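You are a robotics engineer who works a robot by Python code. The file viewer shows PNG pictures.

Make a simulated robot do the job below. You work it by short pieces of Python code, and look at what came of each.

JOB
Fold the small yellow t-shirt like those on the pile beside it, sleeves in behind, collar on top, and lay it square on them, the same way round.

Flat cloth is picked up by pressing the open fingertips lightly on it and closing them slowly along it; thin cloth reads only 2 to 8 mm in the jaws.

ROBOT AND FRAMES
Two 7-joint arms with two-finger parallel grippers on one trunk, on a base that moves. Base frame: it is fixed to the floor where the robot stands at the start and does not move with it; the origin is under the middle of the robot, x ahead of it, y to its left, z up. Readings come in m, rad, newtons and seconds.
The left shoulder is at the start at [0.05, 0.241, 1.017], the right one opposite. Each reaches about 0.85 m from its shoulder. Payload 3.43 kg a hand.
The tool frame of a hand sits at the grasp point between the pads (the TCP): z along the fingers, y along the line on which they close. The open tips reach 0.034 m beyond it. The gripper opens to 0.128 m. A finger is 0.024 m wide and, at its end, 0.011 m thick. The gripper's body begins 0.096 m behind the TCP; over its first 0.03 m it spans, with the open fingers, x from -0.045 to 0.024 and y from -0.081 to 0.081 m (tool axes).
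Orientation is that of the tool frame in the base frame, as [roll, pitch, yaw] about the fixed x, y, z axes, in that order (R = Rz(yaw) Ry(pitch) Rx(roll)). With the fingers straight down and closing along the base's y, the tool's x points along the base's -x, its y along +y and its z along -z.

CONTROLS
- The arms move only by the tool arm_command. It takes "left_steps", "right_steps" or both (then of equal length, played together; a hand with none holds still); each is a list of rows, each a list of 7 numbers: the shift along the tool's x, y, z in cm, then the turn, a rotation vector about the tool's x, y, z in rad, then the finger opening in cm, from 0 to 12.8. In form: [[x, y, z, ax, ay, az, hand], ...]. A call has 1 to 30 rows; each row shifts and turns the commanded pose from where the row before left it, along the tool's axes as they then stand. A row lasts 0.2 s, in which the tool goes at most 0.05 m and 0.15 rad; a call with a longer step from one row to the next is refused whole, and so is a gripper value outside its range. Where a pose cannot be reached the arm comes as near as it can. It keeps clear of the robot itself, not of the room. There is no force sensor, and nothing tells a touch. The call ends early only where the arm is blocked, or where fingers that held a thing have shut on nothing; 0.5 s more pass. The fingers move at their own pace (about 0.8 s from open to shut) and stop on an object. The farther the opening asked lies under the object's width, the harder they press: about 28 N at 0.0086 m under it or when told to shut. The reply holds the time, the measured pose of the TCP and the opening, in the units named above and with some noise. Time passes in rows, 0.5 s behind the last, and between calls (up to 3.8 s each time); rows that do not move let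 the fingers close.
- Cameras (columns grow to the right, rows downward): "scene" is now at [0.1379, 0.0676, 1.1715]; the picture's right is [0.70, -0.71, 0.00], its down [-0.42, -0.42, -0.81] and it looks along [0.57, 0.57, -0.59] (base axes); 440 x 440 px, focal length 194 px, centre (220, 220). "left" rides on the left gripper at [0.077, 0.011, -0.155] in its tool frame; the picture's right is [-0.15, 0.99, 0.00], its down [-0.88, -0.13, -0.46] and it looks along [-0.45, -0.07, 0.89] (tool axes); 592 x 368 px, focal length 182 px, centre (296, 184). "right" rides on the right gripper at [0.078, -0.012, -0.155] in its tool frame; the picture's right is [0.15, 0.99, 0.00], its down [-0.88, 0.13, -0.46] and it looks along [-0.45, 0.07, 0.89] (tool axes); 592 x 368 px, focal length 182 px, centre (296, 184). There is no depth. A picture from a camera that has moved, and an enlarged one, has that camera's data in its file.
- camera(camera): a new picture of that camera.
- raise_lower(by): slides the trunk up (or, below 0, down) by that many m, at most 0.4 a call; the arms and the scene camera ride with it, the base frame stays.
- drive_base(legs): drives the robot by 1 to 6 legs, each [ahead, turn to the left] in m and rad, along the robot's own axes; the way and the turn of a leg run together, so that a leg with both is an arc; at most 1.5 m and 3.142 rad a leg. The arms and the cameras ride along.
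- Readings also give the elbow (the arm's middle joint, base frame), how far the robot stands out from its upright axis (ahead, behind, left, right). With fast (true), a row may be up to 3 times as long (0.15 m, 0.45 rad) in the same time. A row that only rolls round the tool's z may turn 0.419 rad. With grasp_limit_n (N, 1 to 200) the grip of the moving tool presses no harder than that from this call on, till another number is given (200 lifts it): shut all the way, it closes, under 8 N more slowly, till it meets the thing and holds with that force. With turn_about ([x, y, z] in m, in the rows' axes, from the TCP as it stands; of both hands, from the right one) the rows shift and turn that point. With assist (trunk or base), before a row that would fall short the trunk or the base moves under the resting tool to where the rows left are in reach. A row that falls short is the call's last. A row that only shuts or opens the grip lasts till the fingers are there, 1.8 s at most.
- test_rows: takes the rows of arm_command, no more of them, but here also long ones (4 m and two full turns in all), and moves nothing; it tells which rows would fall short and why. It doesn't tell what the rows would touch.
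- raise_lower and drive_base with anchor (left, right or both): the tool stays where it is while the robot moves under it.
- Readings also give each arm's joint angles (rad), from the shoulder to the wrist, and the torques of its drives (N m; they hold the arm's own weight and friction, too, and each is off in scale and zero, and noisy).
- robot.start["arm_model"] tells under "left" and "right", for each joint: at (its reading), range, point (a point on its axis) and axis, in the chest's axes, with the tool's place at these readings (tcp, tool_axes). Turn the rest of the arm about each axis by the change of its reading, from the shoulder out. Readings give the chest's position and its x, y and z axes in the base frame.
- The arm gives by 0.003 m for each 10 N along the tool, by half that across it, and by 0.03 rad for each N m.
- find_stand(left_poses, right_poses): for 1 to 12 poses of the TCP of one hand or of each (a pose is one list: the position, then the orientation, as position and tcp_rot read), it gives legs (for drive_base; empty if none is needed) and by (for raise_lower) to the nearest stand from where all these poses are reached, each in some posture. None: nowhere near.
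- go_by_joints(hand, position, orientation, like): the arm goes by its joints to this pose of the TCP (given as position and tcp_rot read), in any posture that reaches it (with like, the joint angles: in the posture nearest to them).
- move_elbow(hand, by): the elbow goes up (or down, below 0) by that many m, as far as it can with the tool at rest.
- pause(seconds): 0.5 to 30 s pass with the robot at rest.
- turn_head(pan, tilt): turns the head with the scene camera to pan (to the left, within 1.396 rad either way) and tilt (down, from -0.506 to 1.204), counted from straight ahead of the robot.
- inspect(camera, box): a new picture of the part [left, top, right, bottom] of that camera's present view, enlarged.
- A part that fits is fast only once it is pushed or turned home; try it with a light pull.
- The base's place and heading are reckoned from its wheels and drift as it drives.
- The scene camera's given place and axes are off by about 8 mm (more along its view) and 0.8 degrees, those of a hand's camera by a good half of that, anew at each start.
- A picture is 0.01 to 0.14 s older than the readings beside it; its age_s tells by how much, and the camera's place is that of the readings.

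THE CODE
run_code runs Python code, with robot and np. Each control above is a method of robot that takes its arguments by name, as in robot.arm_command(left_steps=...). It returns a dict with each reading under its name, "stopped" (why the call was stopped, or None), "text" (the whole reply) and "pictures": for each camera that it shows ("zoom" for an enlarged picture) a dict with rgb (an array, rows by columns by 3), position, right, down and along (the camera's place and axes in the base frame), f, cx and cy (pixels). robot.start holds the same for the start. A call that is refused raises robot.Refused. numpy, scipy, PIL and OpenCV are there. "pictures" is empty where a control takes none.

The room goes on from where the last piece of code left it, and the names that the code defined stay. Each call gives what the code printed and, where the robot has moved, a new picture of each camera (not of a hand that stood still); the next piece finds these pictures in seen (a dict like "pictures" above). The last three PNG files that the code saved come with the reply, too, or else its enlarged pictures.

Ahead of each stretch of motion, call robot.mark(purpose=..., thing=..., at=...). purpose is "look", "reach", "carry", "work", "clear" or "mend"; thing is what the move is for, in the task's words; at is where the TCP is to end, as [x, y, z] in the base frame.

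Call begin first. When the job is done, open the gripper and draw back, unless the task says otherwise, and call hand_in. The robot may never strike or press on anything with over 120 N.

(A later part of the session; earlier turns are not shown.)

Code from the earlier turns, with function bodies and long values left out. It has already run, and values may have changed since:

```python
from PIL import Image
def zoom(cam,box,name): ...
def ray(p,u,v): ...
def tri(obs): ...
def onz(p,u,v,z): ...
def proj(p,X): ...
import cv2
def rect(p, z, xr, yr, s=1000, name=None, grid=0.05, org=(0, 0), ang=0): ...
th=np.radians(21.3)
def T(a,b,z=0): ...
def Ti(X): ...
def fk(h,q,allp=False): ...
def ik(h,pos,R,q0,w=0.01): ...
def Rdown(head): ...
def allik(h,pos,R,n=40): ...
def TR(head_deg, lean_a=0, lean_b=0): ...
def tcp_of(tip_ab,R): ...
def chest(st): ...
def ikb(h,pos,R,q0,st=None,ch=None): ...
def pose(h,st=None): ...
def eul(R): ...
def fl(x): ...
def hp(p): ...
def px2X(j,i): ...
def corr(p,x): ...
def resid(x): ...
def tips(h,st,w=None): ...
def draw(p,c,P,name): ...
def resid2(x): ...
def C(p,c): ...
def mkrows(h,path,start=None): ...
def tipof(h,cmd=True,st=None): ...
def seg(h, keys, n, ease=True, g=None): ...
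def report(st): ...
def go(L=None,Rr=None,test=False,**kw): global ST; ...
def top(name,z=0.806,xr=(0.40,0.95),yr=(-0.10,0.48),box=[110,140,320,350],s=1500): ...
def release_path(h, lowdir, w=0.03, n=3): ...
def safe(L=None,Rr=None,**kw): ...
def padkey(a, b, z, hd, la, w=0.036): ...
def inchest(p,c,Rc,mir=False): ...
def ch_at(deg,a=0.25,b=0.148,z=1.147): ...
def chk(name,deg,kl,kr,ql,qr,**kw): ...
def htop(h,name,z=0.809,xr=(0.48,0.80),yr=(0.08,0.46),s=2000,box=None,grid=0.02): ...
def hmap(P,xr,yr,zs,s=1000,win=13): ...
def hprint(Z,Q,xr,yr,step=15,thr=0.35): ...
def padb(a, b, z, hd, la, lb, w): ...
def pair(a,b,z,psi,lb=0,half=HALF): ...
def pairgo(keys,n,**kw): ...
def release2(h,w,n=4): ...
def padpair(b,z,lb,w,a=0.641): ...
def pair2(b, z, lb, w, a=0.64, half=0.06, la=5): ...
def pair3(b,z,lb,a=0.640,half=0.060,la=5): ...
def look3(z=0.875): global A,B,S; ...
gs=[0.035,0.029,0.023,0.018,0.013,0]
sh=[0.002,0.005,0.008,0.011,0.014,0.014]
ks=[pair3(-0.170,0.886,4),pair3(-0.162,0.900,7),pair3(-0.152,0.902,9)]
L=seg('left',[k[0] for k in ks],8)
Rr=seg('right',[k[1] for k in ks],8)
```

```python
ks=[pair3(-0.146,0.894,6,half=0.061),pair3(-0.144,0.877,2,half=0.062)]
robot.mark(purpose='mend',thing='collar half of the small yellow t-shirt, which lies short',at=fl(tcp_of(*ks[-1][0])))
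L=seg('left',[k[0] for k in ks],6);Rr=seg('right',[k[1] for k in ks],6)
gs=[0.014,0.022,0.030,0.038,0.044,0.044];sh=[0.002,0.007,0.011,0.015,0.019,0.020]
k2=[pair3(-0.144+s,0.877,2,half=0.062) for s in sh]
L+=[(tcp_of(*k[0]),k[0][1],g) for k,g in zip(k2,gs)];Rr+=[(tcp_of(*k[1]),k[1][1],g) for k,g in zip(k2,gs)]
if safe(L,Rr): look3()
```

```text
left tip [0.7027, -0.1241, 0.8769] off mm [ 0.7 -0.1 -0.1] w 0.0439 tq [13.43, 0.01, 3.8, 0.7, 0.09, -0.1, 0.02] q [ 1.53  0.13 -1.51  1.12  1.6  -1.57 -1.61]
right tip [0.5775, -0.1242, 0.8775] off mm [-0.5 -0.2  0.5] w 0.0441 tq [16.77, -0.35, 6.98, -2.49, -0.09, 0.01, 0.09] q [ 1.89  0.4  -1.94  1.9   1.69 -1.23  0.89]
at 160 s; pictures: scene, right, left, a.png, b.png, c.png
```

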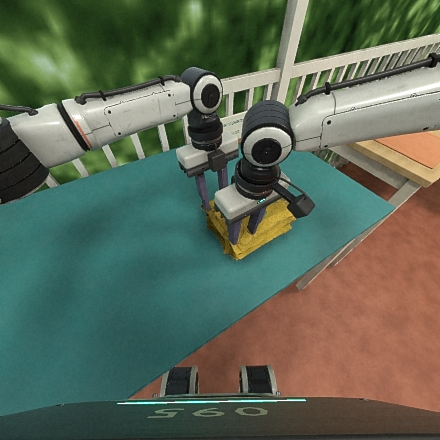

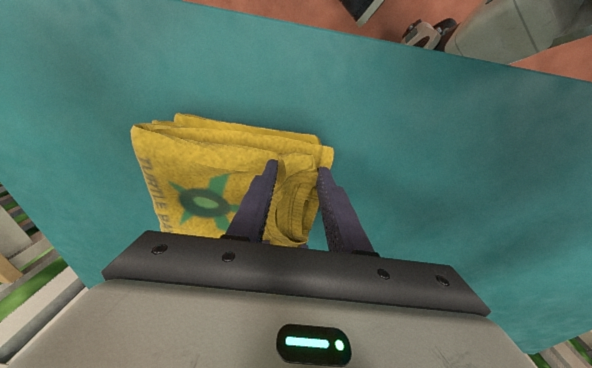

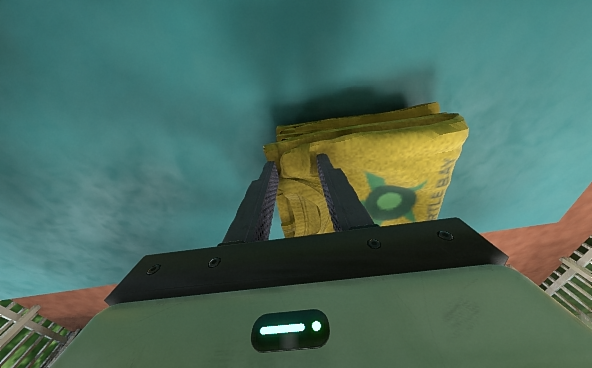

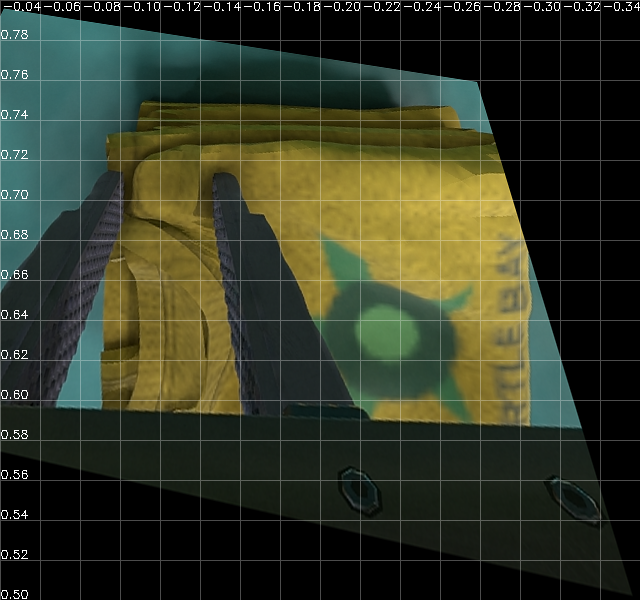

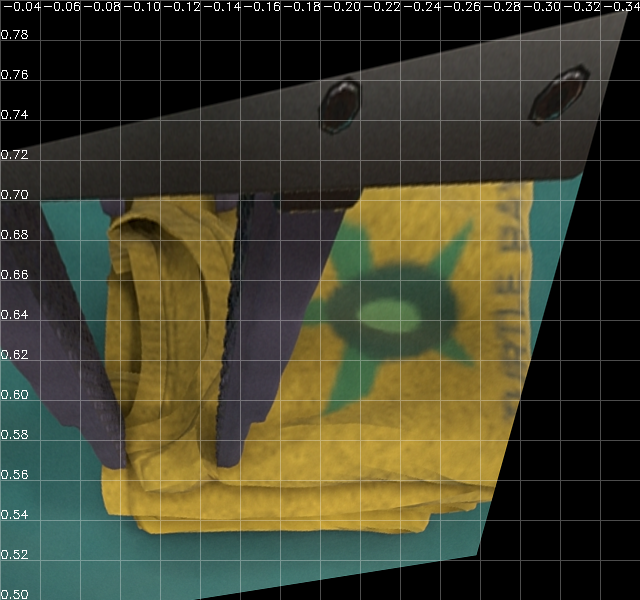

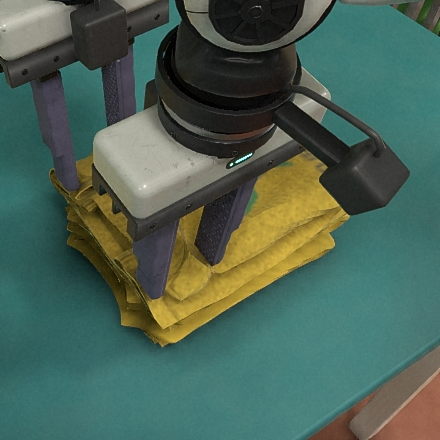

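```python
kl=[((0.703,-0.123,0.915),TR(0,5,2)),((0.70,-0.095,0.975),TR(4,4,2)),((0.69,-0.03,1.02),TR(14,2,1)),((0.68,0.04,1.04),TR(25,0,0))]
kr=[((0.577,-0.124,0.915),TR(180,-5,2)),((0.560,-0.150,0.975),TR(180,-4,1)),((0.525,-0.215,1.02),TR(184,-2,0)),((0.49,-0.29,1.04),TR(190,0,0))]
n=14;gs=[0.044]*3+[0.06,0.08,0.10,0.12]+[0.128]*7
robot.mark(purpose='clear',thing='small yellow t-shirt on the pile',at=fl(tcp_of(*kl[-1])))
L=seg('left',kl,n,g=gs);Rr=seg('right',kr,n,g=gs)
if safe(L,Rr):
    S=C(zoom('scene',[192,160,312,280],'a.png'),'s')
    def around(h,m=75):
        p=C(seen[h] if False else robot.camera(camera=h)['pictures'][h],h[0]);u=proj(p,T(0.64,-0.197,0.87));print(h,u)
        x0=int(np.clip(u[0]-m*1.6,0,592-2*m*1.6));y0=int(np.clip(u[1]-m,0,368-2*m));return [x0,y0,int(x0+2*m*1.6),y0+2*m]
    A=C(zoom('left',around('left'),'b.png'),'l');B=C(zoom('right',around('right'),'c.png'),'r')
```

```text
left tip [0.681, 0.0405, 1.0398] off mm [ 1.   0.5 -0.2] w 0.1279 tq [10.54, -1.41, 3.91, -0.85, 0.07, -0.12, -0.04] q [ 1.88  0.6  -1.44  1.76  1.88 -1.81 -0.94]
right tip [0.4889, -0.2905, 1.0403] off mm [-1.1 -0.5  0.3] w 0.1279 tq [16.03, -2.58, 6.44, -2.85, -0.16, -0.08, 0.17] q [ 2.14  0.88 -1.79  1.78  1.96 -1.72  0.17]
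left [393.741 183.071]
right [313.89 211.33]
at 163 s; pictures: scene, right, left, a.png, b.png, c.png
```

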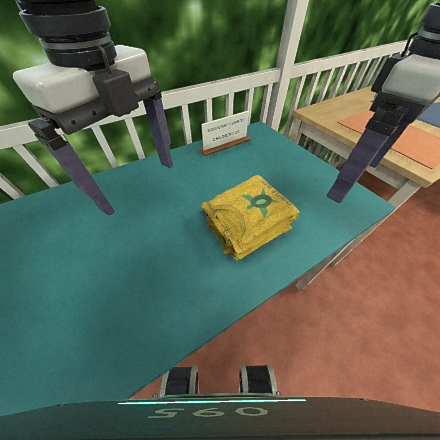

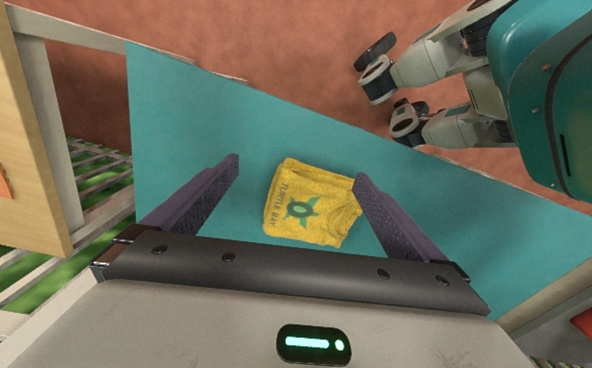

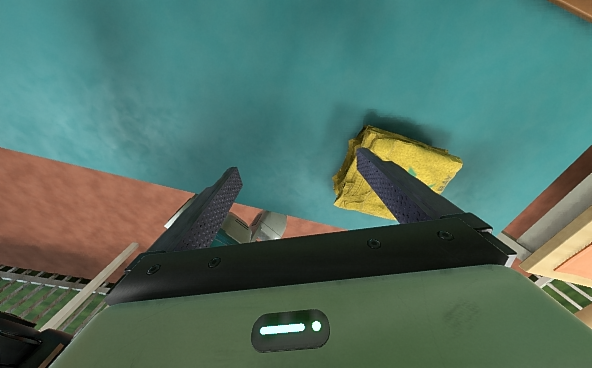

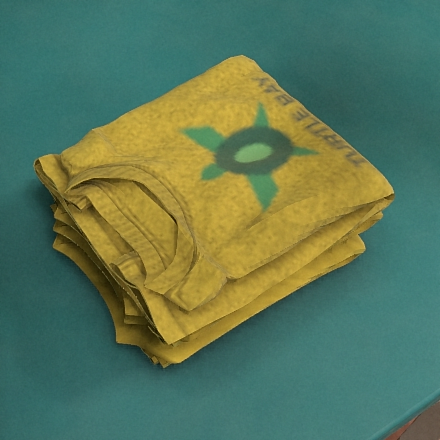

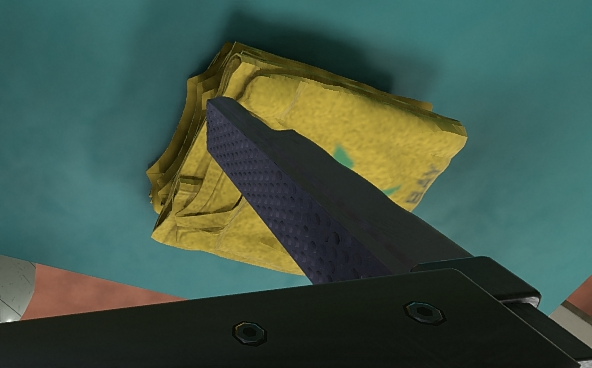

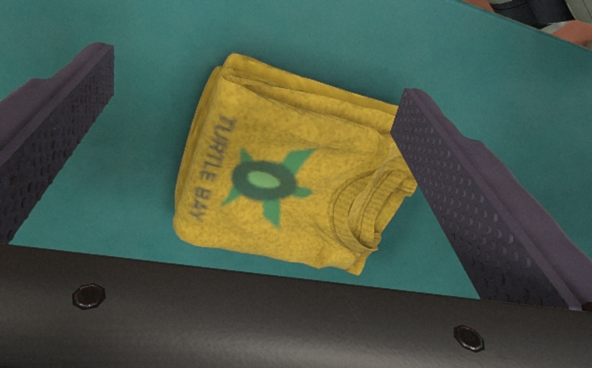

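```python
for nm,o in(('near crease corner',[(S,393,193),(B,231,54)]),('far crease corner',[(S,243,55),(A,467,136),(B,180,240)]),('near hem corner',[(S,168,343),(A,151,236)]),('far hem corner',[(S,36,160),(A,232,54),(B,360,275)]),('pile bottom near crease',[(S,365,247),(B,222,67)])):
    x,e=tri(o);print(nm,Ti(x),e)
xr_,yr_=(0.54,0.745),(-0.32,-0.07)
Z,Q=hmap([S,A,B],xr_,yr_,np.arange(0.85,0.92,0.0015));hprint(Z,Q,xr_,yr_,step=14)
for p,nm in((S,'a.png'),(B,'b.png')):
    im=rect(p,0.88,(0.50,0.80),(-0.36,-0.04),s=2000,ang=th,grid=0.02).copy()
    cv2.rectangle(im,(int((-0.04+0.086)*2000),int((0.80-0.730)*2000)),(int((-0.04+0.307)*2000),int((0.80-0.552)*2000)),(255,0,0),1);Image.fromarray(im).save(nm)
zoom('scene',[198,188,262,252],'c.png');
```

```text
near crease corner [ 0.545 -0.298  0.873] [0.0112, 0.0112]
far crease corner [ 0.723 -0.29   0.891] [0.0006, 0.0003, 0.0008]
near hem corner [ 0.549 -0.093  0.862] [0.0002, 0.0002]
far hem corner [ 0.727 -0.092  0.87 ] [0.0035, 0.0036, 0.0005]
pile bottom near crease [ 0.564 -0.3    0.808] [0.0069, 0.0069]
  a\b   -70   -84   -98  -112  -126  -140  -154  -168  -182  -196  -210  -224  -238  -252  -266  -280  -294  -308
  745     .     .     .     .     .     .     .   856     .   859     .   857   862     .     .     .     .     .
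  731     .     .     .     .     .     .   862   862   863   866   866   868   868   871   872   874     .     .
  717     .     .   872     .     .   877   878   878   881   881   883   884   886   887   892   892   880     .
  703     .     .   871   875   883   884   877   878   880   884   889   890   890   890   892   892   880   850
  689     .     .     .   883   883   883   880   877   910   881   886   890   892   890   890   890     .     .
  675     .     .     .   883   886   884   866   878   877   878   907     .   875   892   892   890     .     .
  661     .     .   863   850   887   887   883   880   878   878     .     .   893     .   908   890     .     .
  647   871     .   865   868   869   881   865   878   878     .     .     .     .   911     .   887   878     .
  633     .   871   865   871   871   880   893   877   880     .     .     .     .     .     .   889   880     .
  619   919   911   865   871   871   881   851   877   883   886     .     .     .     .     .   890     .     .
  605   919     .   875   874   872     .     .   880   881   883     .     .   886   889   890   890     .     .
  591   917     .   872     .   877   859   880   880   881   883   857   884   889   890   892   892     .     .
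  577     .     .   871   877   878   884   881   883   884   886   889   890   892   892   893   892   878     .
  563     .     .   871   871   880   866   850   881   883   850   887   886   854   868   884   881   875     .
  549     .     .     .     .     .     .   863   883   883   866   866   863   895   898   883     .     .     .
at 163 s; pictures: a.png, b.png, c.png
```

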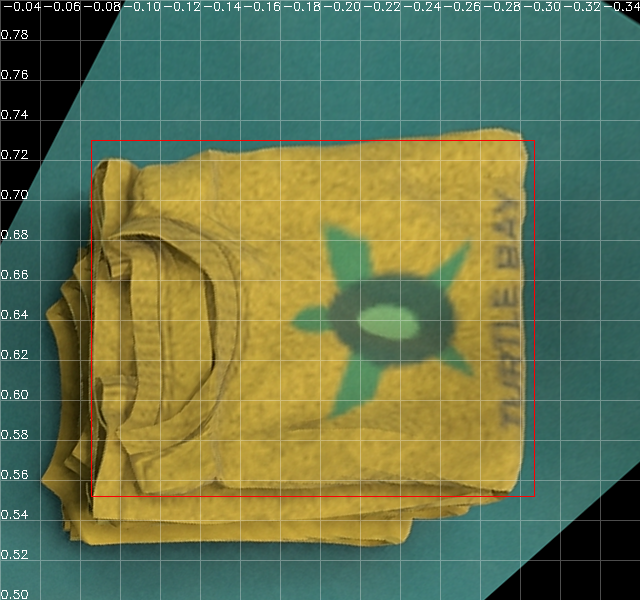

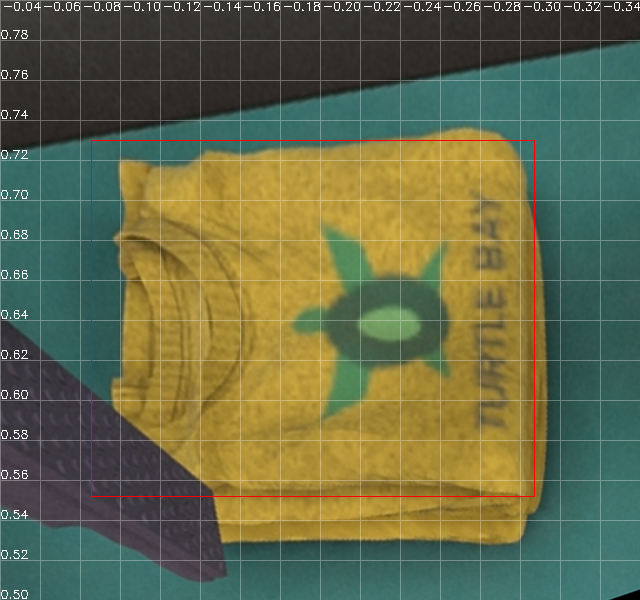

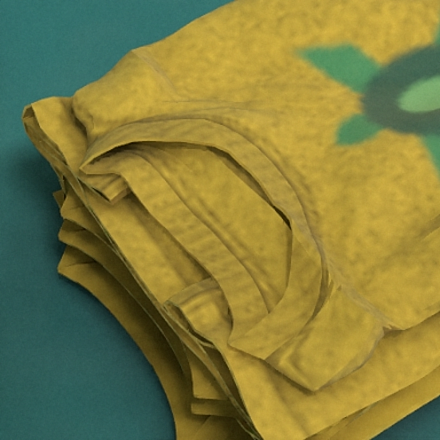

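Request:
hand_in()

```text
Handed in.
```

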